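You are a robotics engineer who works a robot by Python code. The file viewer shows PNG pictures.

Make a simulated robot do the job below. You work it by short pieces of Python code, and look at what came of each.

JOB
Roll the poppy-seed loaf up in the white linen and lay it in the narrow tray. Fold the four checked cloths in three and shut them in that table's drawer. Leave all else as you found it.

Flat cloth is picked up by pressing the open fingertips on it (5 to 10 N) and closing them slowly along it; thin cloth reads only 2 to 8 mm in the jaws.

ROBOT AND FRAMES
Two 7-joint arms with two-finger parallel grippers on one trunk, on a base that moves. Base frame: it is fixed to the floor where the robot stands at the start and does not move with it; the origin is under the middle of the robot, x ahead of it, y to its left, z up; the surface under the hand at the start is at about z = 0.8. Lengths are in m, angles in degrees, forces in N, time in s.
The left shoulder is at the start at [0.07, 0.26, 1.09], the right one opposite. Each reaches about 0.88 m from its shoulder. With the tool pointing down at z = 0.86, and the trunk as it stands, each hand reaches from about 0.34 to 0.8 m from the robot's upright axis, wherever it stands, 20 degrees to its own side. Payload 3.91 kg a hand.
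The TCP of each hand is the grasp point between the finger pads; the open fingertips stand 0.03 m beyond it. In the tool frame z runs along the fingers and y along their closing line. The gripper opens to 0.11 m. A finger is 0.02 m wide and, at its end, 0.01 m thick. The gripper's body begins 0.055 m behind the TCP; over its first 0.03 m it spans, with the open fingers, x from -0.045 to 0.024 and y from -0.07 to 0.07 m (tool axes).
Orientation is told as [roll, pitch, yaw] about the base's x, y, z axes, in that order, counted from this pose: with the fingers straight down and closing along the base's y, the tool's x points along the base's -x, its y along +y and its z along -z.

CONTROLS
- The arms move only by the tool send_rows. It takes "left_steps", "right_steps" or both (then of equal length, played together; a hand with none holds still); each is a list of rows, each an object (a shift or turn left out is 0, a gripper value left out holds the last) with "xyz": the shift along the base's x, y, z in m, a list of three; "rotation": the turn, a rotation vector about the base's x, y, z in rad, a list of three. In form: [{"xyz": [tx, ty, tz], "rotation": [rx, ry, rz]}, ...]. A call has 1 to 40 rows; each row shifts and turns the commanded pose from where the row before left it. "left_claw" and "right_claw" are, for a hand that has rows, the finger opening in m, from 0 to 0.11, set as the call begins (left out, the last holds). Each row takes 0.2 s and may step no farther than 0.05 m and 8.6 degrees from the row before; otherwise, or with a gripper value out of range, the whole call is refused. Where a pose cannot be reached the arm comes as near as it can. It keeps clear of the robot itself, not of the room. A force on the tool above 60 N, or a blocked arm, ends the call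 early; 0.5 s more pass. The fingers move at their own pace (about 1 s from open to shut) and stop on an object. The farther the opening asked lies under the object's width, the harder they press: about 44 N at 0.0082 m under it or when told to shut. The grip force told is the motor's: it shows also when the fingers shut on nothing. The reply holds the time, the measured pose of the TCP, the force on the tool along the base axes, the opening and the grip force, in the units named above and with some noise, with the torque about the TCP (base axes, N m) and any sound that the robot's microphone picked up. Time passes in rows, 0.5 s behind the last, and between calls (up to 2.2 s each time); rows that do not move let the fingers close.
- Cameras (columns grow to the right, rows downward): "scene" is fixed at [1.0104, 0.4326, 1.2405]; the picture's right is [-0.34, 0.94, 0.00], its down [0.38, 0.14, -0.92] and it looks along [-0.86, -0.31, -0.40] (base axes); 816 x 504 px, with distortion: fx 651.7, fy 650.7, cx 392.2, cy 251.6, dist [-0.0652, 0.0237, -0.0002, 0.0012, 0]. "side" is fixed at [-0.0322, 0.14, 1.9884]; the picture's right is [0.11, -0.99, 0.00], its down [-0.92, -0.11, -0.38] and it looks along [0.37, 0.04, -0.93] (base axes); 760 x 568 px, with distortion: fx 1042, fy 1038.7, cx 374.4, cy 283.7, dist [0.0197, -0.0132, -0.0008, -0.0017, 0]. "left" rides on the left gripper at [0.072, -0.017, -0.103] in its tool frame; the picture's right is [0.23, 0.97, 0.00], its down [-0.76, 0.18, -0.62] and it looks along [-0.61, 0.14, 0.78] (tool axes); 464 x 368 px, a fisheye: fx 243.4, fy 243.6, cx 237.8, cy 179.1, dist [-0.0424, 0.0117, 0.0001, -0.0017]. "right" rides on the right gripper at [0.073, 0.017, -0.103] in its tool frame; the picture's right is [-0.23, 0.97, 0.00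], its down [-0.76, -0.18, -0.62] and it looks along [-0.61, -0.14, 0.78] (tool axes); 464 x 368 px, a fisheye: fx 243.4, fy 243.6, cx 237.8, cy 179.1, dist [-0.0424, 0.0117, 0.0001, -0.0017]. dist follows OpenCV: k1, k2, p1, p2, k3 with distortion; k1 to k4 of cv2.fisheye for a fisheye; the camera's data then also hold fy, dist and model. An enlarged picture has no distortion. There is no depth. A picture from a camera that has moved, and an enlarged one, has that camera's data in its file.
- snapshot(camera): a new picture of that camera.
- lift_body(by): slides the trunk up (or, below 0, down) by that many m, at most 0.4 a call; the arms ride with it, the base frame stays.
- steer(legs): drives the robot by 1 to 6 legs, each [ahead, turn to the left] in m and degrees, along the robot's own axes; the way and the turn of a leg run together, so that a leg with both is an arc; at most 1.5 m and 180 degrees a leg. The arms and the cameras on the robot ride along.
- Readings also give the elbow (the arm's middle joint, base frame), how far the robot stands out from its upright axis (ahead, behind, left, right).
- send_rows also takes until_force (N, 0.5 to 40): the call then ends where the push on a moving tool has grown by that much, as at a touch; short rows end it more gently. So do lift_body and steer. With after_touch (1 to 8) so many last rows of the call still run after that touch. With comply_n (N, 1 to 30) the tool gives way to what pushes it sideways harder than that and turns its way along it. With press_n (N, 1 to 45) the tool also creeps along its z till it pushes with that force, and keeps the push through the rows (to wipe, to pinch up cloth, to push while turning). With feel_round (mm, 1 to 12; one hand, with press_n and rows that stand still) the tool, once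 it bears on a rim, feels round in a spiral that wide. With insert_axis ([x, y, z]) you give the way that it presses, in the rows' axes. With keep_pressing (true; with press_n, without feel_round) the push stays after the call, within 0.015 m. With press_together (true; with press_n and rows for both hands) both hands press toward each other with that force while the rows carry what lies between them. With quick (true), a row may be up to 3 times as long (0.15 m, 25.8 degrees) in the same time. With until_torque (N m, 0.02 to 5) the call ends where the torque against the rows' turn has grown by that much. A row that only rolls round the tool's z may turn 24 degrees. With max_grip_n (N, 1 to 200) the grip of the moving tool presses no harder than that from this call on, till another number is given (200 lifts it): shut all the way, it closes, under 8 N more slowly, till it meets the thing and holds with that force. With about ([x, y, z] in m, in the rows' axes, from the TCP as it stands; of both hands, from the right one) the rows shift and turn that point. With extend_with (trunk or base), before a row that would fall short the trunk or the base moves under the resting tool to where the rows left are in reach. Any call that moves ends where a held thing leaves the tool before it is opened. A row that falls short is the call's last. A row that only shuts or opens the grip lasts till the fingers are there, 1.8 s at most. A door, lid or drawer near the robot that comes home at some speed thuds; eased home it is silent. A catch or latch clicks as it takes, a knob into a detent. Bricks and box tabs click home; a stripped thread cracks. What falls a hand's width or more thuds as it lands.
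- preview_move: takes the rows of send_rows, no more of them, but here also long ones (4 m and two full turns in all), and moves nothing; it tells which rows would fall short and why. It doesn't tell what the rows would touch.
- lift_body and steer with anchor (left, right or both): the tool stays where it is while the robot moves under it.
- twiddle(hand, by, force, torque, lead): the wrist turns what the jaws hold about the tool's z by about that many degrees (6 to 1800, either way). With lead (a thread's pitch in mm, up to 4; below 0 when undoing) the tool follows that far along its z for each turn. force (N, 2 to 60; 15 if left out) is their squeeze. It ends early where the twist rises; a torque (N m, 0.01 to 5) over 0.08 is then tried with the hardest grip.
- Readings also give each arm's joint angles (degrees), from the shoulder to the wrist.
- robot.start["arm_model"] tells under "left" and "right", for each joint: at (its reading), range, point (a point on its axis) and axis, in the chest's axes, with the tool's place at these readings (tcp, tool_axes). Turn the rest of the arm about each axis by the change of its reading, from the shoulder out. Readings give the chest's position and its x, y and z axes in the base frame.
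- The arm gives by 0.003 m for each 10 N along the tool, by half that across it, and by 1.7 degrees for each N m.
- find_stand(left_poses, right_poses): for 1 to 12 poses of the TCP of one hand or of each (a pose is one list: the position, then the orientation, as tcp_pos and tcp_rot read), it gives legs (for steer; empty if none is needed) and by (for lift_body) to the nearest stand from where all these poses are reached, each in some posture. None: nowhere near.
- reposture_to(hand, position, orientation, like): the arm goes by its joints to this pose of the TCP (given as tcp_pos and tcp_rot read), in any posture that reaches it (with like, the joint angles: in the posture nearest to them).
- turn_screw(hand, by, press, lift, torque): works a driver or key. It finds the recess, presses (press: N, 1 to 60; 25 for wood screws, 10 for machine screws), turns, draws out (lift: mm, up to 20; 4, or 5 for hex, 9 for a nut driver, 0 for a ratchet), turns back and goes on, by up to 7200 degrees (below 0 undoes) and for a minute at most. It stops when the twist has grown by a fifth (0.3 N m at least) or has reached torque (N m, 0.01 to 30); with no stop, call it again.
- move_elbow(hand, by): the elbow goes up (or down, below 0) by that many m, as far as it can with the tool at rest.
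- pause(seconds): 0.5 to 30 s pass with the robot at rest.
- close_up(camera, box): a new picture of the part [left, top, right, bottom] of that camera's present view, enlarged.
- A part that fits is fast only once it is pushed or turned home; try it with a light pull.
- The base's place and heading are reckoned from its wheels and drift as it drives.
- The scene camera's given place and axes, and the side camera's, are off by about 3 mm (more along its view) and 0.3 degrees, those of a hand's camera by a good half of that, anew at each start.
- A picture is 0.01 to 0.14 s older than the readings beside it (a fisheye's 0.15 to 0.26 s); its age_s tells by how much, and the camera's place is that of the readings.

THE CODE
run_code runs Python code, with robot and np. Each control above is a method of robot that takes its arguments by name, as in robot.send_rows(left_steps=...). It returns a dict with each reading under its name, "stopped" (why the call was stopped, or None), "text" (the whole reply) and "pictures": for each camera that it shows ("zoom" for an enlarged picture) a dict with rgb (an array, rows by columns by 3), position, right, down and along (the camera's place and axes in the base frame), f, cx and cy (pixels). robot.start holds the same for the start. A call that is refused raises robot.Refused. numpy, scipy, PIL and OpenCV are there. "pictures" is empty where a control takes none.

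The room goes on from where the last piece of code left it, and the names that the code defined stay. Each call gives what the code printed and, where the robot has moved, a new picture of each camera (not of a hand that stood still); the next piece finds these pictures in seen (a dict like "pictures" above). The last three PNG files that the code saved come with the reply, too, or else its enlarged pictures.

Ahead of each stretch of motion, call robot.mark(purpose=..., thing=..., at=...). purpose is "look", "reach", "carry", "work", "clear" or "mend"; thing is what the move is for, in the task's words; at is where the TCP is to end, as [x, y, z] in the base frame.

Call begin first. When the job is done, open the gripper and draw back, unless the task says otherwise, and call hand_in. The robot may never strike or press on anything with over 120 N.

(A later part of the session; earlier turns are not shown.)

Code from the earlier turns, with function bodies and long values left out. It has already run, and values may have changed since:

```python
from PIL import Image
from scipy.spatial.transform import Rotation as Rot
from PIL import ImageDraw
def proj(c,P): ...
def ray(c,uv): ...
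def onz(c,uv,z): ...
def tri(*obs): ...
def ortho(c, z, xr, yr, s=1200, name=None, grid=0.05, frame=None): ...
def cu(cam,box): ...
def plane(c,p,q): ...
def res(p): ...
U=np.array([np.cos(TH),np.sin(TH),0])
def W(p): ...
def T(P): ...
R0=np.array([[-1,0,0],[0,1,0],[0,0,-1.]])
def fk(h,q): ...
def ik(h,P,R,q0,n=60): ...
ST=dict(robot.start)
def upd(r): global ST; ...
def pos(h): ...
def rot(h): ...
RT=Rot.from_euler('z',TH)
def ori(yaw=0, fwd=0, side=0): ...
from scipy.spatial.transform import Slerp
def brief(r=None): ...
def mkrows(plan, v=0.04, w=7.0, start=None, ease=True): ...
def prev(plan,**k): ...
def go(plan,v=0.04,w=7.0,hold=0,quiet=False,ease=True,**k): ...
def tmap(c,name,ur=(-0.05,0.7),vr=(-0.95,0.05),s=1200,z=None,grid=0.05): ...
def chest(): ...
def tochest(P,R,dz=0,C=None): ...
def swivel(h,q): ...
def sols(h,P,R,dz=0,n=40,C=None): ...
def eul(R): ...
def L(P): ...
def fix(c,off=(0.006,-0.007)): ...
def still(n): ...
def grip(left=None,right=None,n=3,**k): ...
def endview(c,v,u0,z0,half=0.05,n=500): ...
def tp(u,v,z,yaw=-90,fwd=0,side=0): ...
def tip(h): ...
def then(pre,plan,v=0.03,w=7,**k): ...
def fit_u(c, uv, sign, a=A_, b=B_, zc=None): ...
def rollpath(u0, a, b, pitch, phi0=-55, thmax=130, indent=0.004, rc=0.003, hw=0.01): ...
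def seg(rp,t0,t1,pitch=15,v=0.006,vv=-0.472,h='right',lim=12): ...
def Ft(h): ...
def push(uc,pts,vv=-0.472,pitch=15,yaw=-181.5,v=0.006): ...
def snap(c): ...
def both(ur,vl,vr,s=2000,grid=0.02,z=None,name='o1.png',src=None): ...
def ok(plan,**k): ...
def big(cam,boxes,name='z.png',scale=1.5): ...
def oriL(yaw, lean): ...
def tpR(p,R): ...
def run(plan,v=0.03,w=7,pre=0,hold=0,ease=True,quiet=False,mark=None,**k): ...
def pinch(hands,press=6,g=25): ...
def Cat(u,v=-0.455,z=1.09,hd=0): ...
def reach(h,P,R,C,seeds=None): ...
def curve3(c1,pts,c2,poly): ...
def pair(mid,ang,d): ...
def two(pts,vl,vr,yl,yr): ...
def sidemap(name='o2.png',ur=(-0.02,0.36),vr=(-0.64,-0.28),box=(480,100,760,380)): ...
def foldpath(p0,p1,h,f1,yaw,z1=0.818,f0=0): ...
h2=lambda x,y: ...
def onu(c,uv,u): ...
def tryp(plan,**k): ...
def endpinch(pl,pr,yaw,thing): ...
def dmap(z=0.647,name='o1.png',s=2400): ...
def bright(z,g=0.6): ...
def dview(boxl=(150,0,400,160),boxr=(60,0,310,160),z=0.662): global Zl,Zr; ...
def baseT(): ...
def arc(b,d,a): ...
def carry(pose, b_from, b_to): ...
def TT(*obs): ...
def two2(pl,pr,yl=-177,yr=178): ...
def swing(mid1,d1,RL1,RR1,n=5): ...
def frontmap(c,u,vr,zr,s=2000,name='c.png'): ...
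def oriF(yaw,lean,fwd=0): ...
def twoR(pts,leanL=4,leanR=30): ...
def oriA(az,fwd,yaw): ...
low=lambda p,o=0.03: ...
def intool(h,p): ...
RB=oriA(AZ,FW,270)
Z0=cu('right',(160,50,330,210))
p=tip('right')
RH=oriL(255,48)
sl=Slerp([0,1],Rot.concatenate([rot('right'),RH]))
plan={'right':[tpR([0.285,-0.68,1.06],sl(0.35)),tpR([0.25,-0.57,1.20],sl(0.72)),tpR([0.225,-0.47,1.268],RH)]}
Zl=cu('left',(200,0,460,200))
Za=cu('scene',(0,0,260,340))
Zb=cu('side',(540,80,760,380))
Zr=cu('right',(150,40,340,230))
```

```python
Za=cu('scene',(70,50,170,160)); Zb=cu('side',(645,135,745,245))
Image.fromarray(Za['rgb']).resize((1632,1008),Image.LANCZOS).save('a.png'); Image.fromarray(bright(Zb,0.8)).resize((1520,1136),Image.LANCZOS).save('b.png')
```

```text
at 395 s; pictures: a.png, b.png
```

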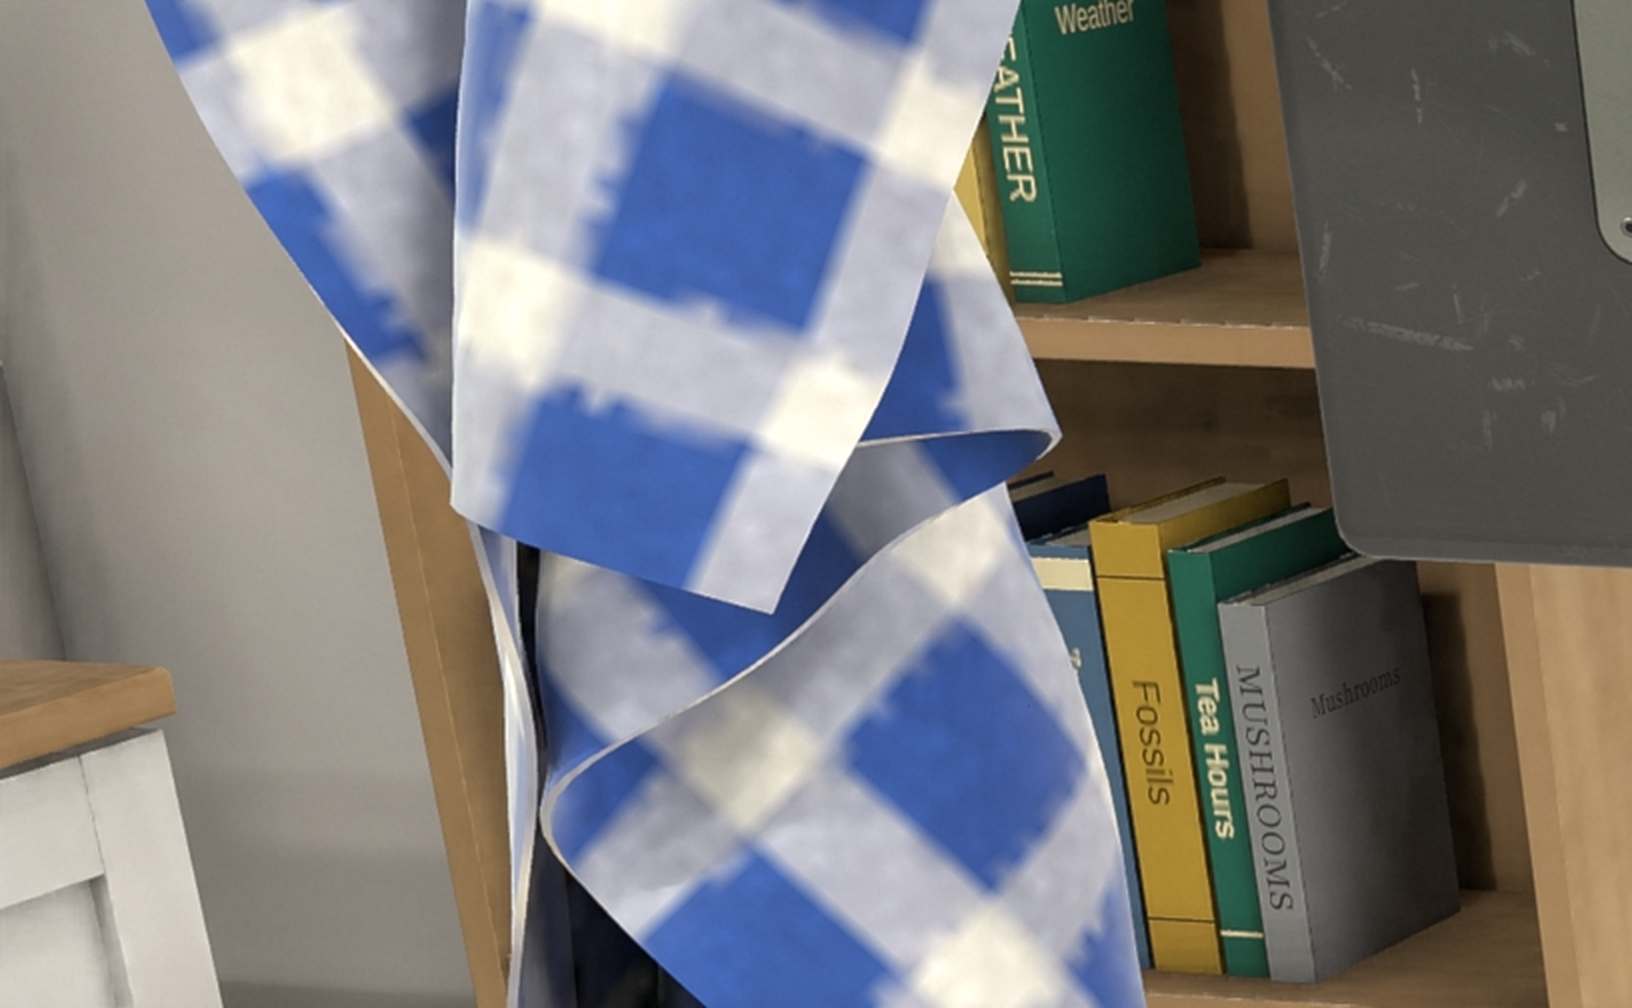

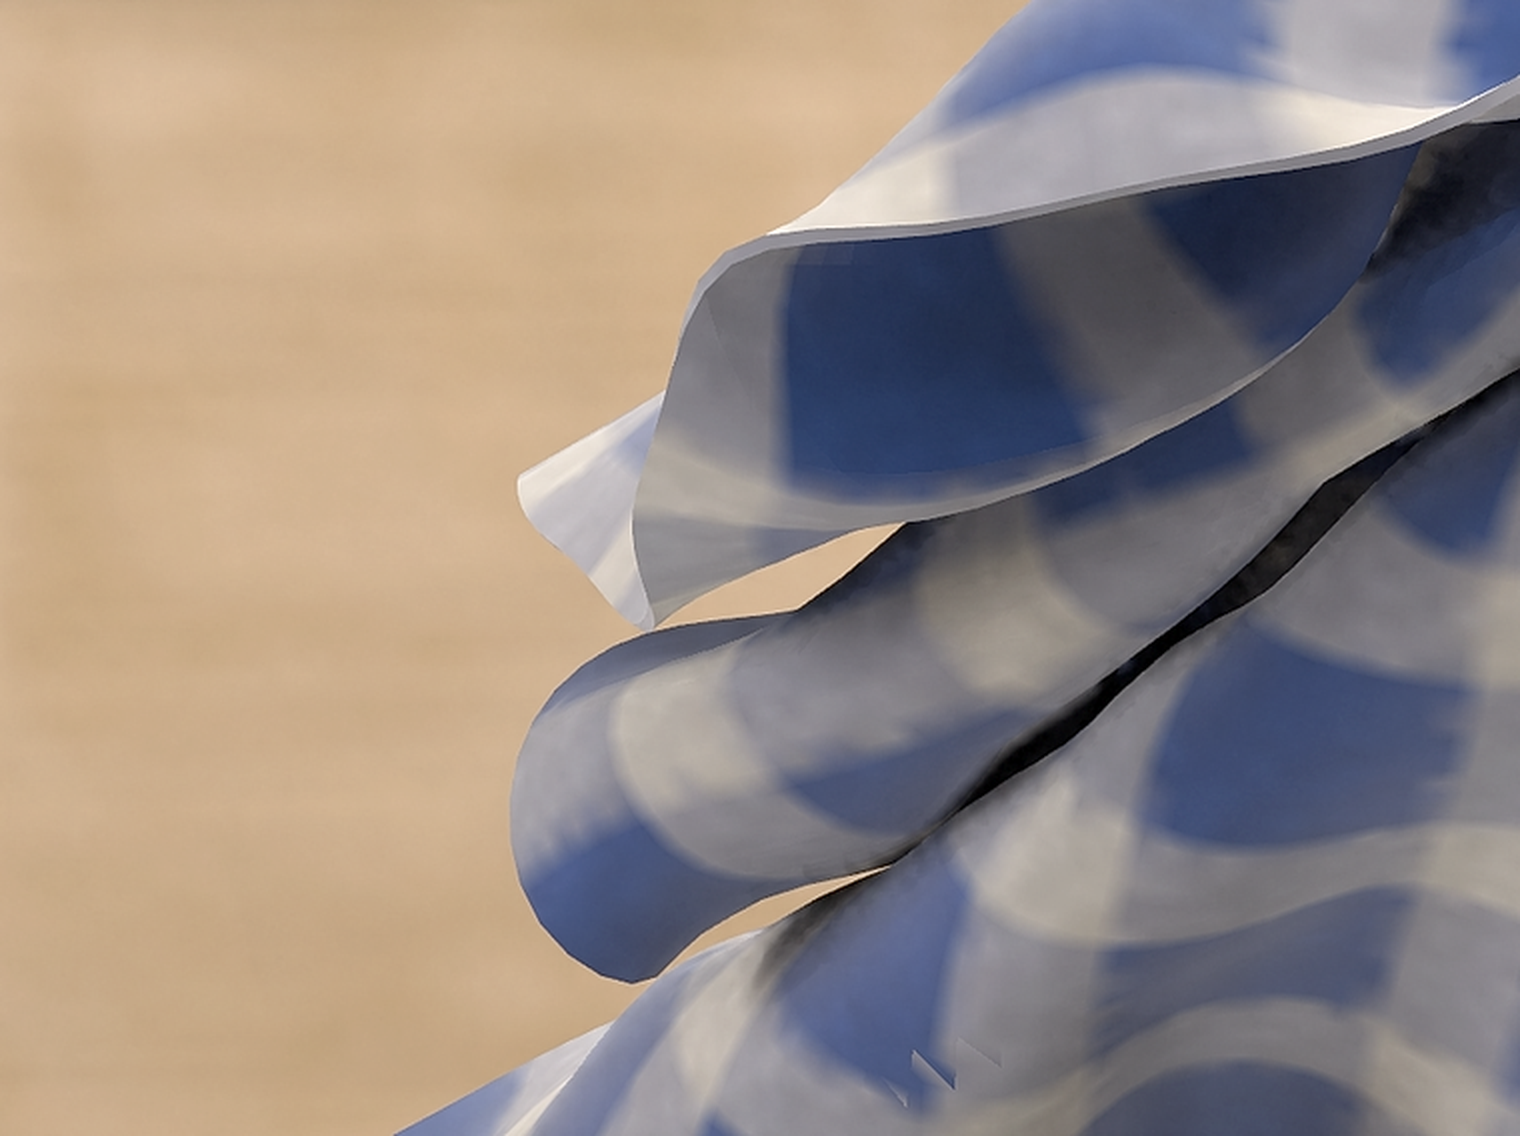

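```python
im=Image.open('b.png'); d=ImageDraw.Draw(im); Fb=fix(Zb); Fa=fix(Za,(0.0015,-0.002))
for nm,px,col in [('P1',(773,613),'red'),('x1',(860,440),'green'),('x2',(965,165),'yellow'),('fold',(1060,437),'cyan'),('longfold',(452,505),'magenta')]:
    for u in np.arange(0.0,0.12,0.01):
        p=onu(Fa,(px[0]/2,px[1]/2),u); q=proj(Fb,W(p))*2; d.ellipse([q[0]-5,q[1]-5,q[0]+5,q[1]+5],fill=col); d.text((q[0]+8,q[1]),f'{u:.2f}',fill=col,font_size=18)
    print(nm,onu(Fa,(px[0]/2,px[1]/2),0.03).round(4),onu(Fa,(px[0]/2,px[1]/2),0.07).round(4))
im.save('b2.png')
```

```text
P1 [ 0.03   -0.4568  1.0859] [ 0.07   -0.4285  1.0953]
x1 [ 0.03   -0.4402  1.1085] [ 0.07   -0.4128  1.1165]
x2 [ 0.03   -0.4194  1.1428] [ 0.07   -0.3933  1.1487]
fold [ 0.03   -0.412   1.1099] [ 0.07   -0.3864  1.1178]
longfold [ 0.03   -0.5008  1.098 ] [ 0.07   -0.4698  1.1066]
at 395 s; pictures: b2.png
```

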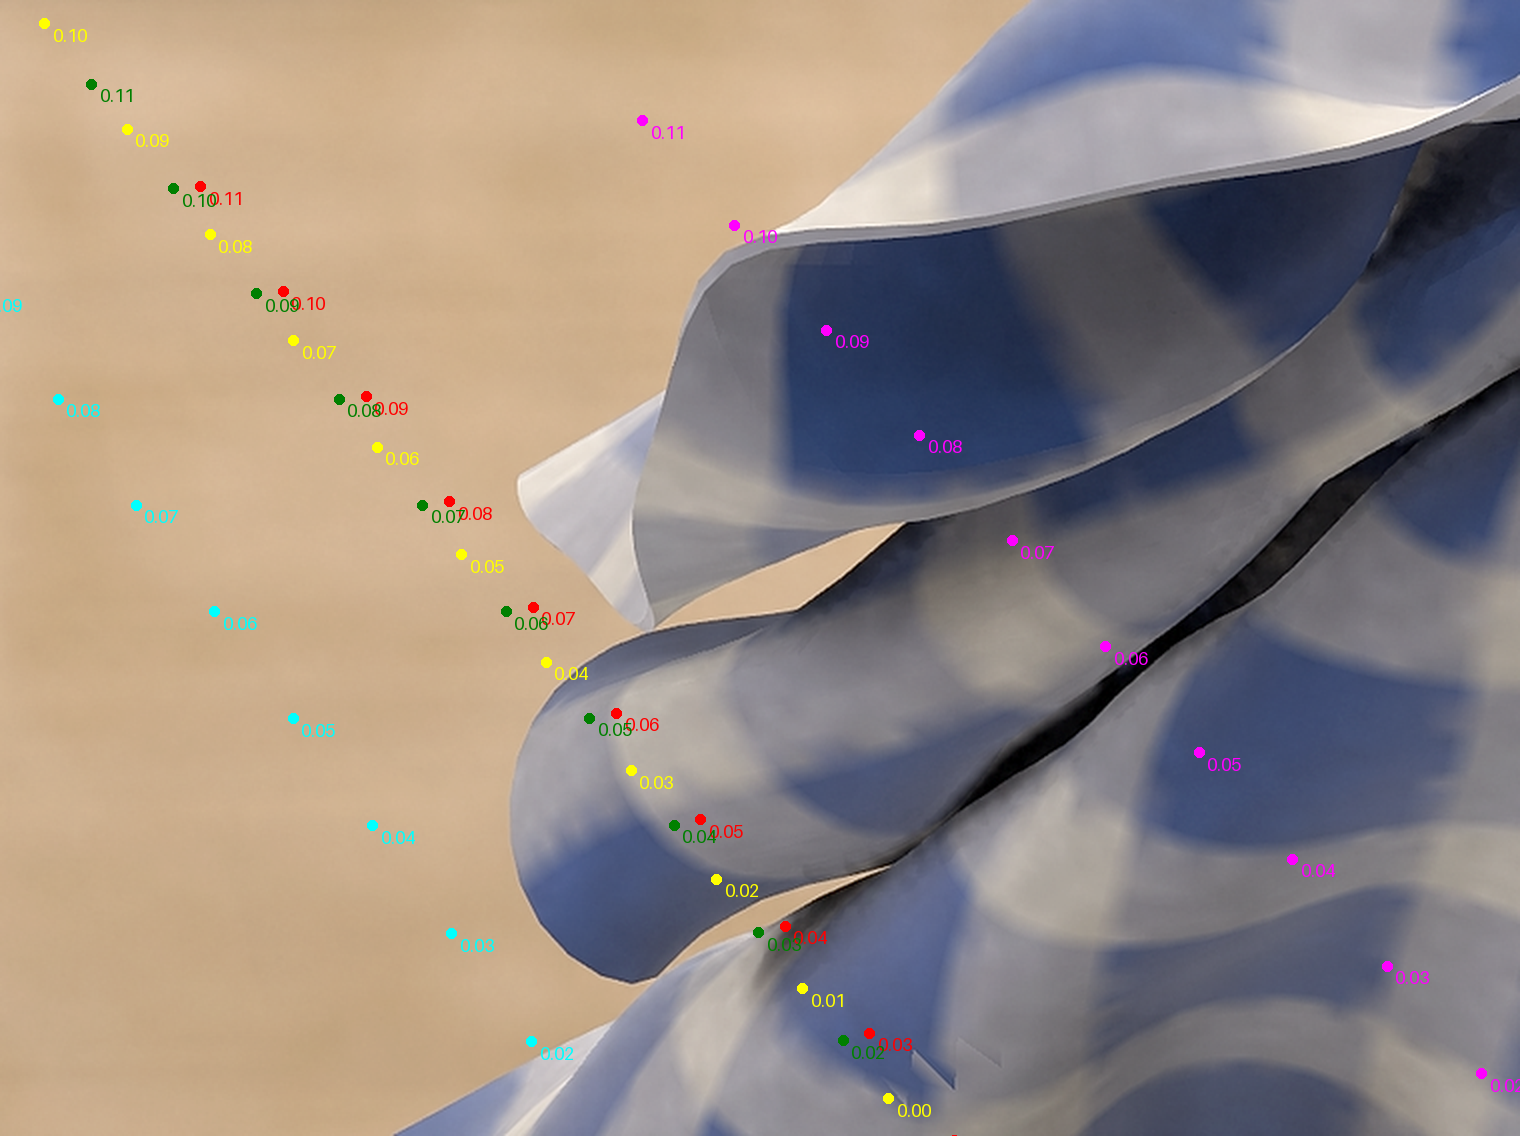

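```python
b0=baseT(); C0=Cat(b0[0],b0[1],1.19,b0[2])
print(TT((Fa,(773/2,613/2)),(Fb,(518/2,482/2))),TT((Fa,(860/2,440/2)),(Fb,(585/2,570/2))),TT((Fa,(965/2,165/2)),(Fb,(652/2,628/2))),TT((Fa,(1060/2,437/2)),(Fb,(550/2,930/2))))
sdl=[[105,10,-115,100,-65,10,0],[113,69,-106,126,-44,6,-82],[100,40,-110,100,-20,-20,-90]]
for y in (-237,-250):
  for l in (75,90,105):
    print(y,l,reach('left',*tpR([0.083,-0.44,1.115],oriL(y,l)),C0,sdl),reach('left',*tpR([0.055,-0.39,1.11],oriL(y,l)),C0,sdl))
```

```text
(array([ 0.0794, -0.425 ,  1.0986]), [0.003, 0.003]) (array([ 0.0607, -0.4234,  1.1161]), [0.0038, 0.0038]) (array([ 0.0393, -0.4179,  1.146 ]), [0.0044, 0.0044]) (array([ 0.0275, -0.4173,  1.1107]), [0.0035, 0.0035])
-237 75 (np.float64(30.3), array([ 84.,  39., -80., 114., -23., -17., -87.])) (np.float64(23.2), array([ 88.,  48., -88., 121., -17., -15., -87.]))
-237 90 (np.float64(30.3), array([  73.,   40.,  -82.,  114.,    1.,  -16., -103.])) (np.float64(23.7), array([  68.,   49.,  -76.,  120.,   -2.,  -13., -104.]))
-237 105 (np.float64(34.5), array([  61.,   37.,  -79.,  110.,   18.,   -6., -116.])) (np.float64(27.9), array([  56.,   45.,  -74.,  116.,   16.,   -3., -117.]))
-250 75 (np.float64(39.1), array([ 89.,  39., -88., 105., -16.,   4., -91.])) (np.float64(32.2), array([ 89.,  48., -89., 112., -16.,   6., -92.]))
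-250 90 (np.float64(39.4), array([ 81.,  40., -91., 105.,   4.,   6., -98.])) (np.float64(33.0), array([ 80.,  49., -92., 111.,   5.,   8., -99.]))
-250 105 (np.float64(43.4), array([  69.,   38.,  -87.,  101.,   19.,   12., -105.])) (np.float64(37.1), array([  72.,   46.,  -94.,  107.,   25.,   14., -104.]))
at 395 s; pictures: none, as the robot has not moved
```

```python
def frameR(zt,yt):
    z=np.array(zt,float); z/=np.linalg.norm(z); y=np.array(yt,float); y-=z*(y@z); y/=np.linalg.norm(y); x=np.cross(y,z)
    return Rot.from_matrix(RT.as_matrix()@np.stack([x,y,z],1)@np.linalg.inv(R0))
ax=np.array([0.42,-0.85,0.32]); ax/=np.linalg.norm(ax); RL=frameR(ax,(-0.82,-0.5,-0.22)); tg=np.array([0.083,-0.442,1.116])
print(reach('left',*tpR(tg,RL),C0,sdl))
Rm=Slerp([0,1],Rot.concatenate([rot('left'),RL]))(0.6)
r=run({'left':[tpR([0.025,-0.30,1.07],Rm),tpR(tg-0.055*ax,RL)]},v=0.03,w=7,hold=1,left_claw=0.024,mark=('reach','blue checked cloth'))
Za=cu('scene',(70,50,190,170)); Zl=cu('left',(160,20,330,190))
Image.fromarray(Za['rgb']).resize((1632,1008),Image.LANCZOS).save('a.png'); Image.fromarray(bright(Zl,0.7)).resize((1000,1000),Image.LANCZOS).save('b.png')
```

```text
(np.float64(40.2), array([  62.,   36.,  -79.,  104.,   19.,    6., -127.]))
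 t=398.2 left: tip[ 0.0617 -0.3951  1.0968] F[-3.4 -2.   0.8] open 0.0239 grip 0.0 q[  70   44  -99  107   35    8 -122]
at 398 s; pictures: scene, left, side, a.png, b.png
```

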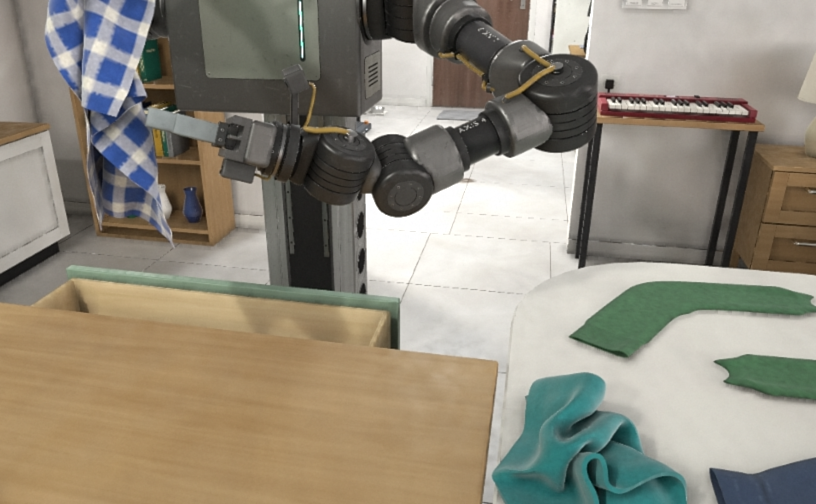

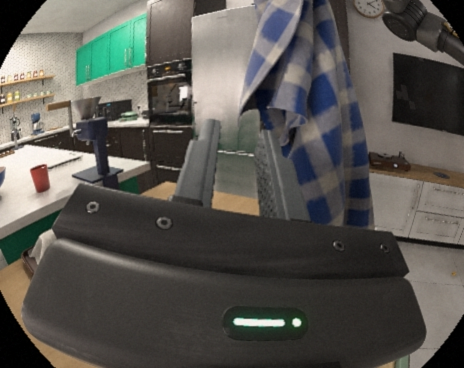

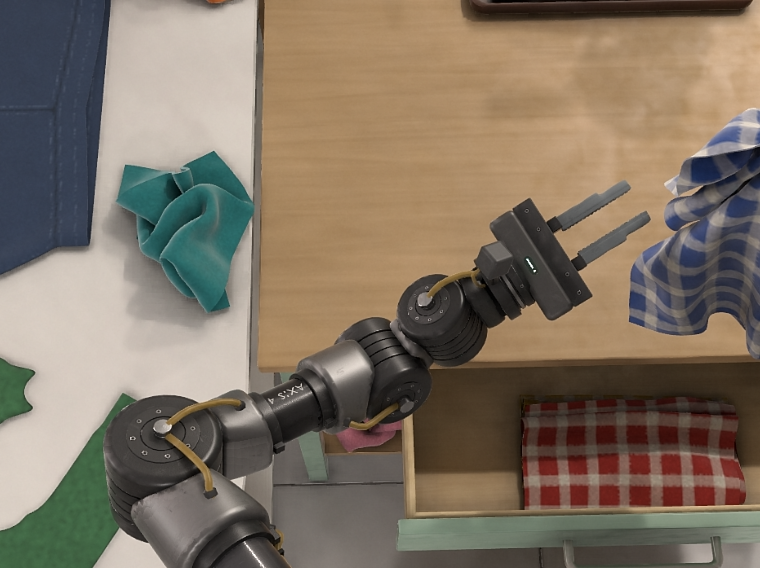

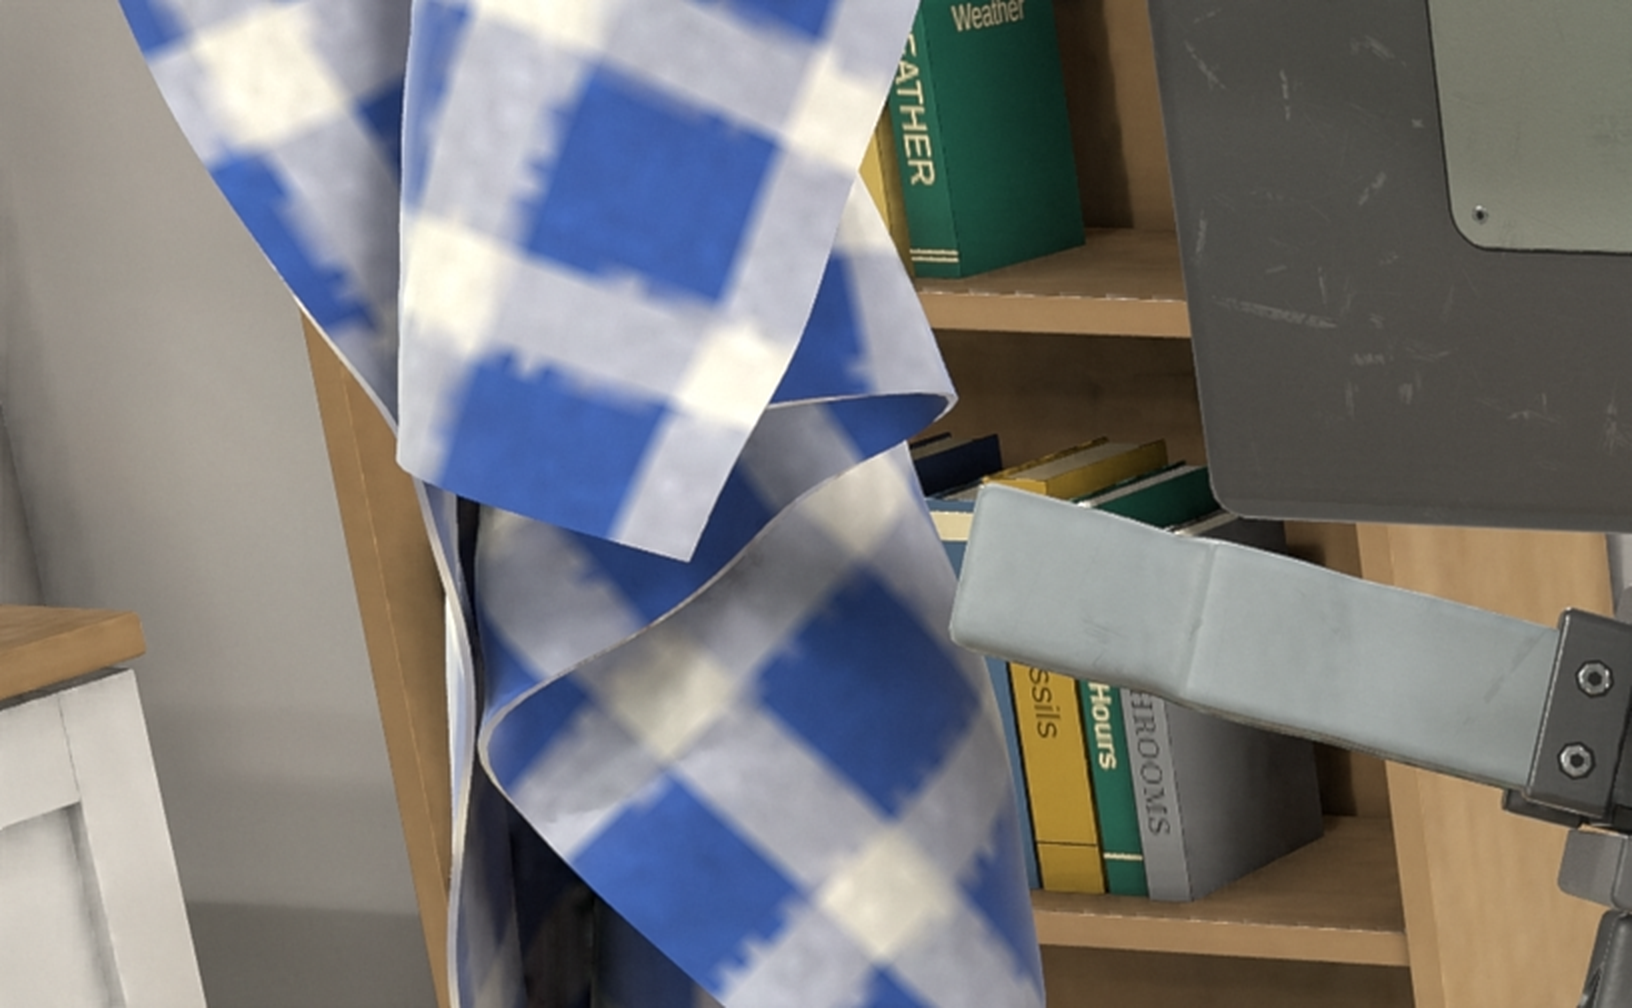

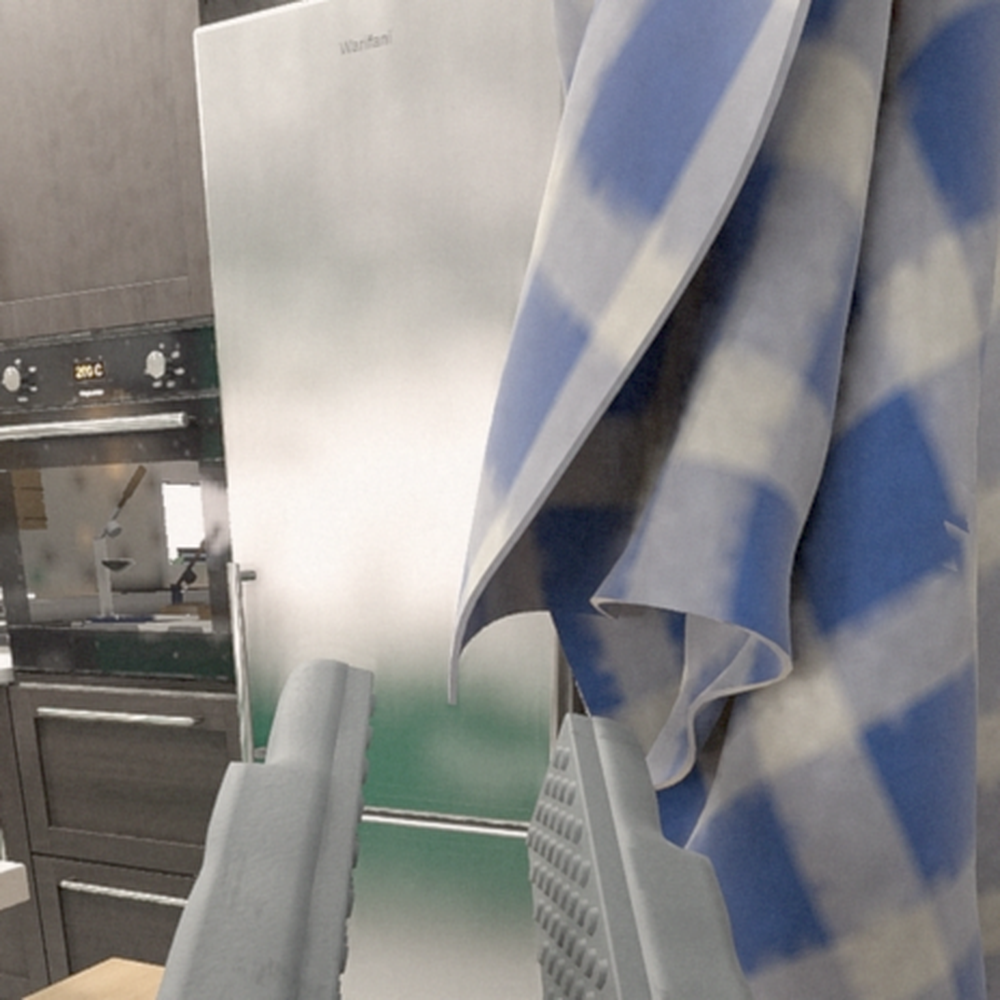

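```python
k=0.464; Fa=fix(Za,(0.0015,-0.002))
Q={}
for n,(a,b) in {'P1':((690,562),(452,703)),'x1':((765,408),(487,580)),'lf':((400,462),(458,645)),'loop':((955,400),(790,665))}.items():
    Q[n],e=TT((Fa,(a[0]/2,a[1]/2)),(Zl,(b[0]*k,b[1]*k))); print(n,Q[n],e,intool('left',Q[n]))
M=rot('left').as_matrix()@R0; t0=pos('left')+0.03*M[:,2]; print(proj(Fa,t0+M@np.array([0,-0.022,0]))*2)
```

```text
P1 [ 0.0763 -0.4246  1.0985] [0.0017, 0.0017] [-0.0087  0.002   0.0317]
x1 [ 0.0665 -0.4165  1.1172] [0.002, 0.002] [0.0133 0.002  0.0267]
lf [ 0.089  -0.4546  1.1086] [0.0023, 0.0023] [-0.0091  0.004   0.0657]
loop [ 0.0225 -0.417   1.1087] [0.0001, 0.0001] [0.0209 0.041  0.0061]
[946.765  542.0161]
at 398 s; pictures: none, as the robot has not moved
```

```python
M=rot('left').as_matrix()@R0
r=run({'left':[(pos('left')+M@np.array([0.001,0.001,0.054]),rot('left'))]},v=0.012,mark=('reach','blue checked cloth'))
Z0=cu('left',(160,50,330,220))
robot.mark(purpose='work',thing='blue checked cloth',at=L(pos('left')))
r=upd(robot.send_rows(left_steps=still(2),left_claw=0.0,max_grip_n=40)); print(ST['left_opening'],ST['left_grasp_force'],ST['right_opening'],ST['right_grasp_force'])
Za=cu('scene',(70,50,190,170)); Zl=cu('left',(160,50,330,220))
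Image.fromarray(Za['rgb']).resize((1224,756),Image.LANCZOS).save('a.png'); Image.fromarray(np.hstack([bright(Z0,0.7),bright(Zl,0.7)])).resize((1600,800),Image.LANCZOS).save('b.png')
```

```text
t=400.8 left: tip[ 0.0829 -0.4416  1.1153] F[-3.6 -2.1  1.1] open 0.0239 grip 0.0 q[  72   36  -98  103   33    4 -121]
0.0018 43.6 0.0026 15.5
at 402 s; pictures: scene, left, side, a.png, b.png
```

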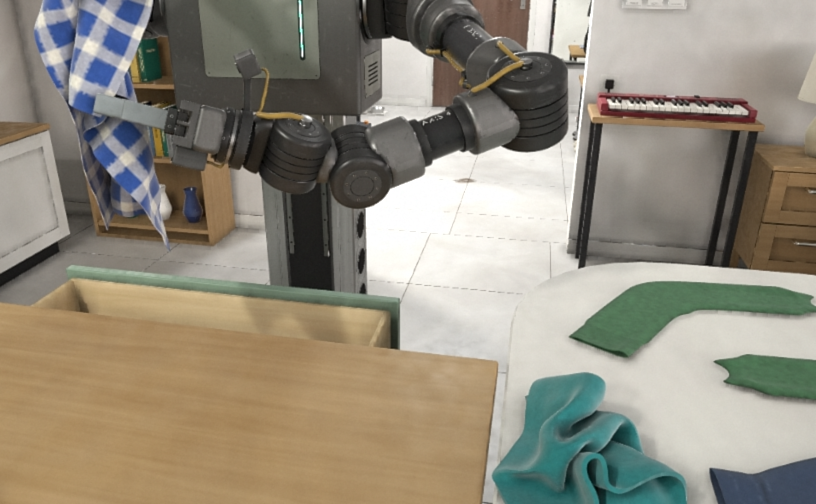

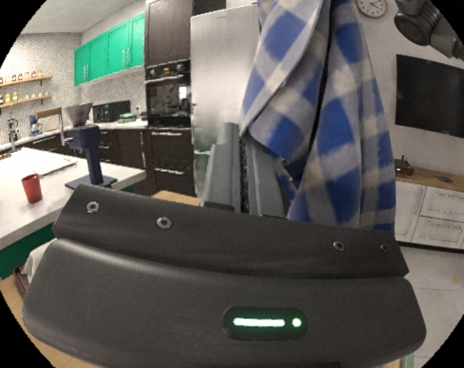

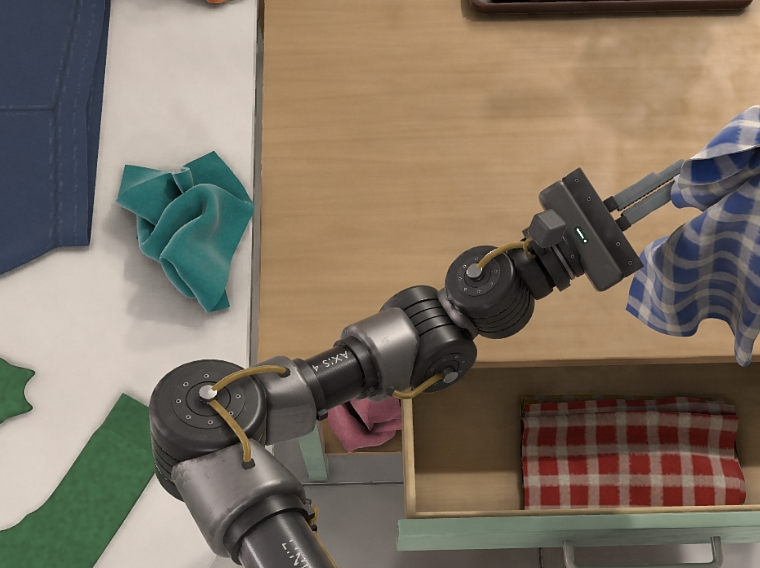

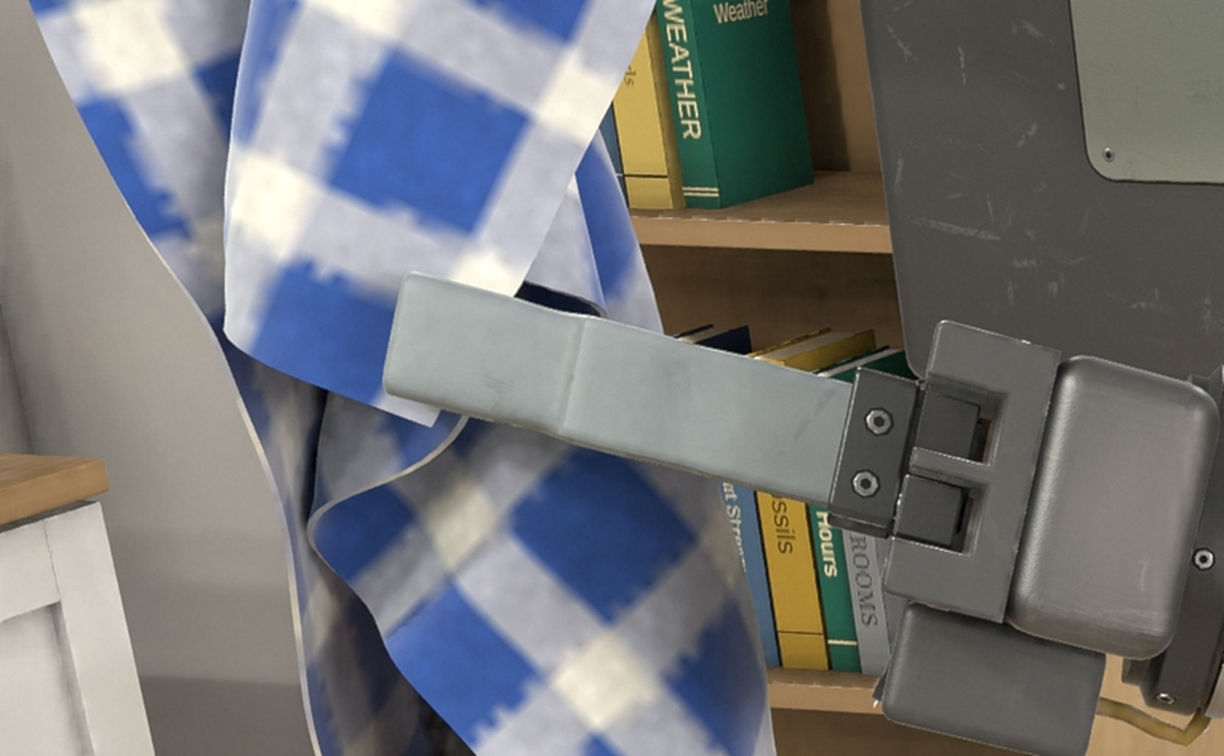

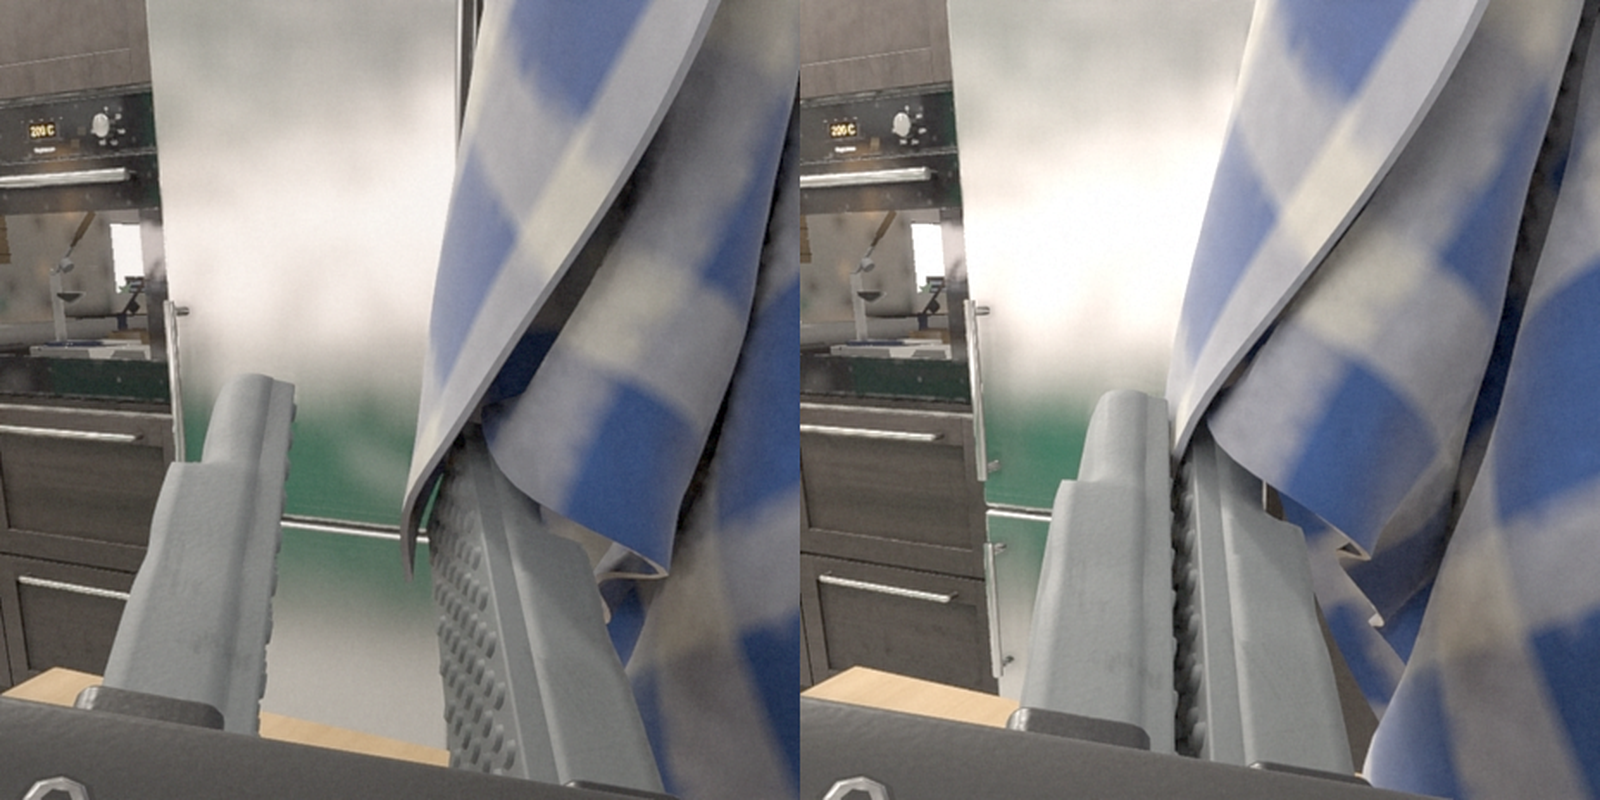

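```python
plan=swing([0.04,-0.455,1.17],0.172,oriL(-268,35),oriL(266,42))
print(tryp(plan,v=0.025,w=6))
r=run(plan,v=0.025,w=6,hold=2,mark=('work','blue checked cloth'))
Za=cu('scene',(0,0,260,340)); Image.fromarray(Za['rgb']).resize((1632,1008),Image.LANCZOS).save('a.png')
Zc=cu('scene',(0,0,110,110)); Image.fromarray(Zc['rgb']).resize((1224,756),Image.LANCZOS).save('b.png')
Zr=cu('right',(150,40,340,230)); Zl=cu('left',(150,0,380,200)); Image.fromarray(np.hstack([bright(Zl,0.7),bright(Zr,0.9)])).resize((1600,800),Image.LANCZOS).save('c.png')
```

```text
(14, 'every row is in reach')
 t=406.6 left: tip[ 0.0401 -0.3695  1.17  ] F[-1.9 -0.3  1. ] open 0.0018 grip 44.4 q[ 128   28 -114   90  -42   44  -93]
 t=406.6 right: tip[ 0.0401 -0.5414  1.1701] F[0.2 0.8 0.3] open 0.0026 grip 15.3 q[ 113   34  -88   90  -61   35 -100]
at 408 s; pictures: scene, right, left, side, a.png, b.png, c.png
```

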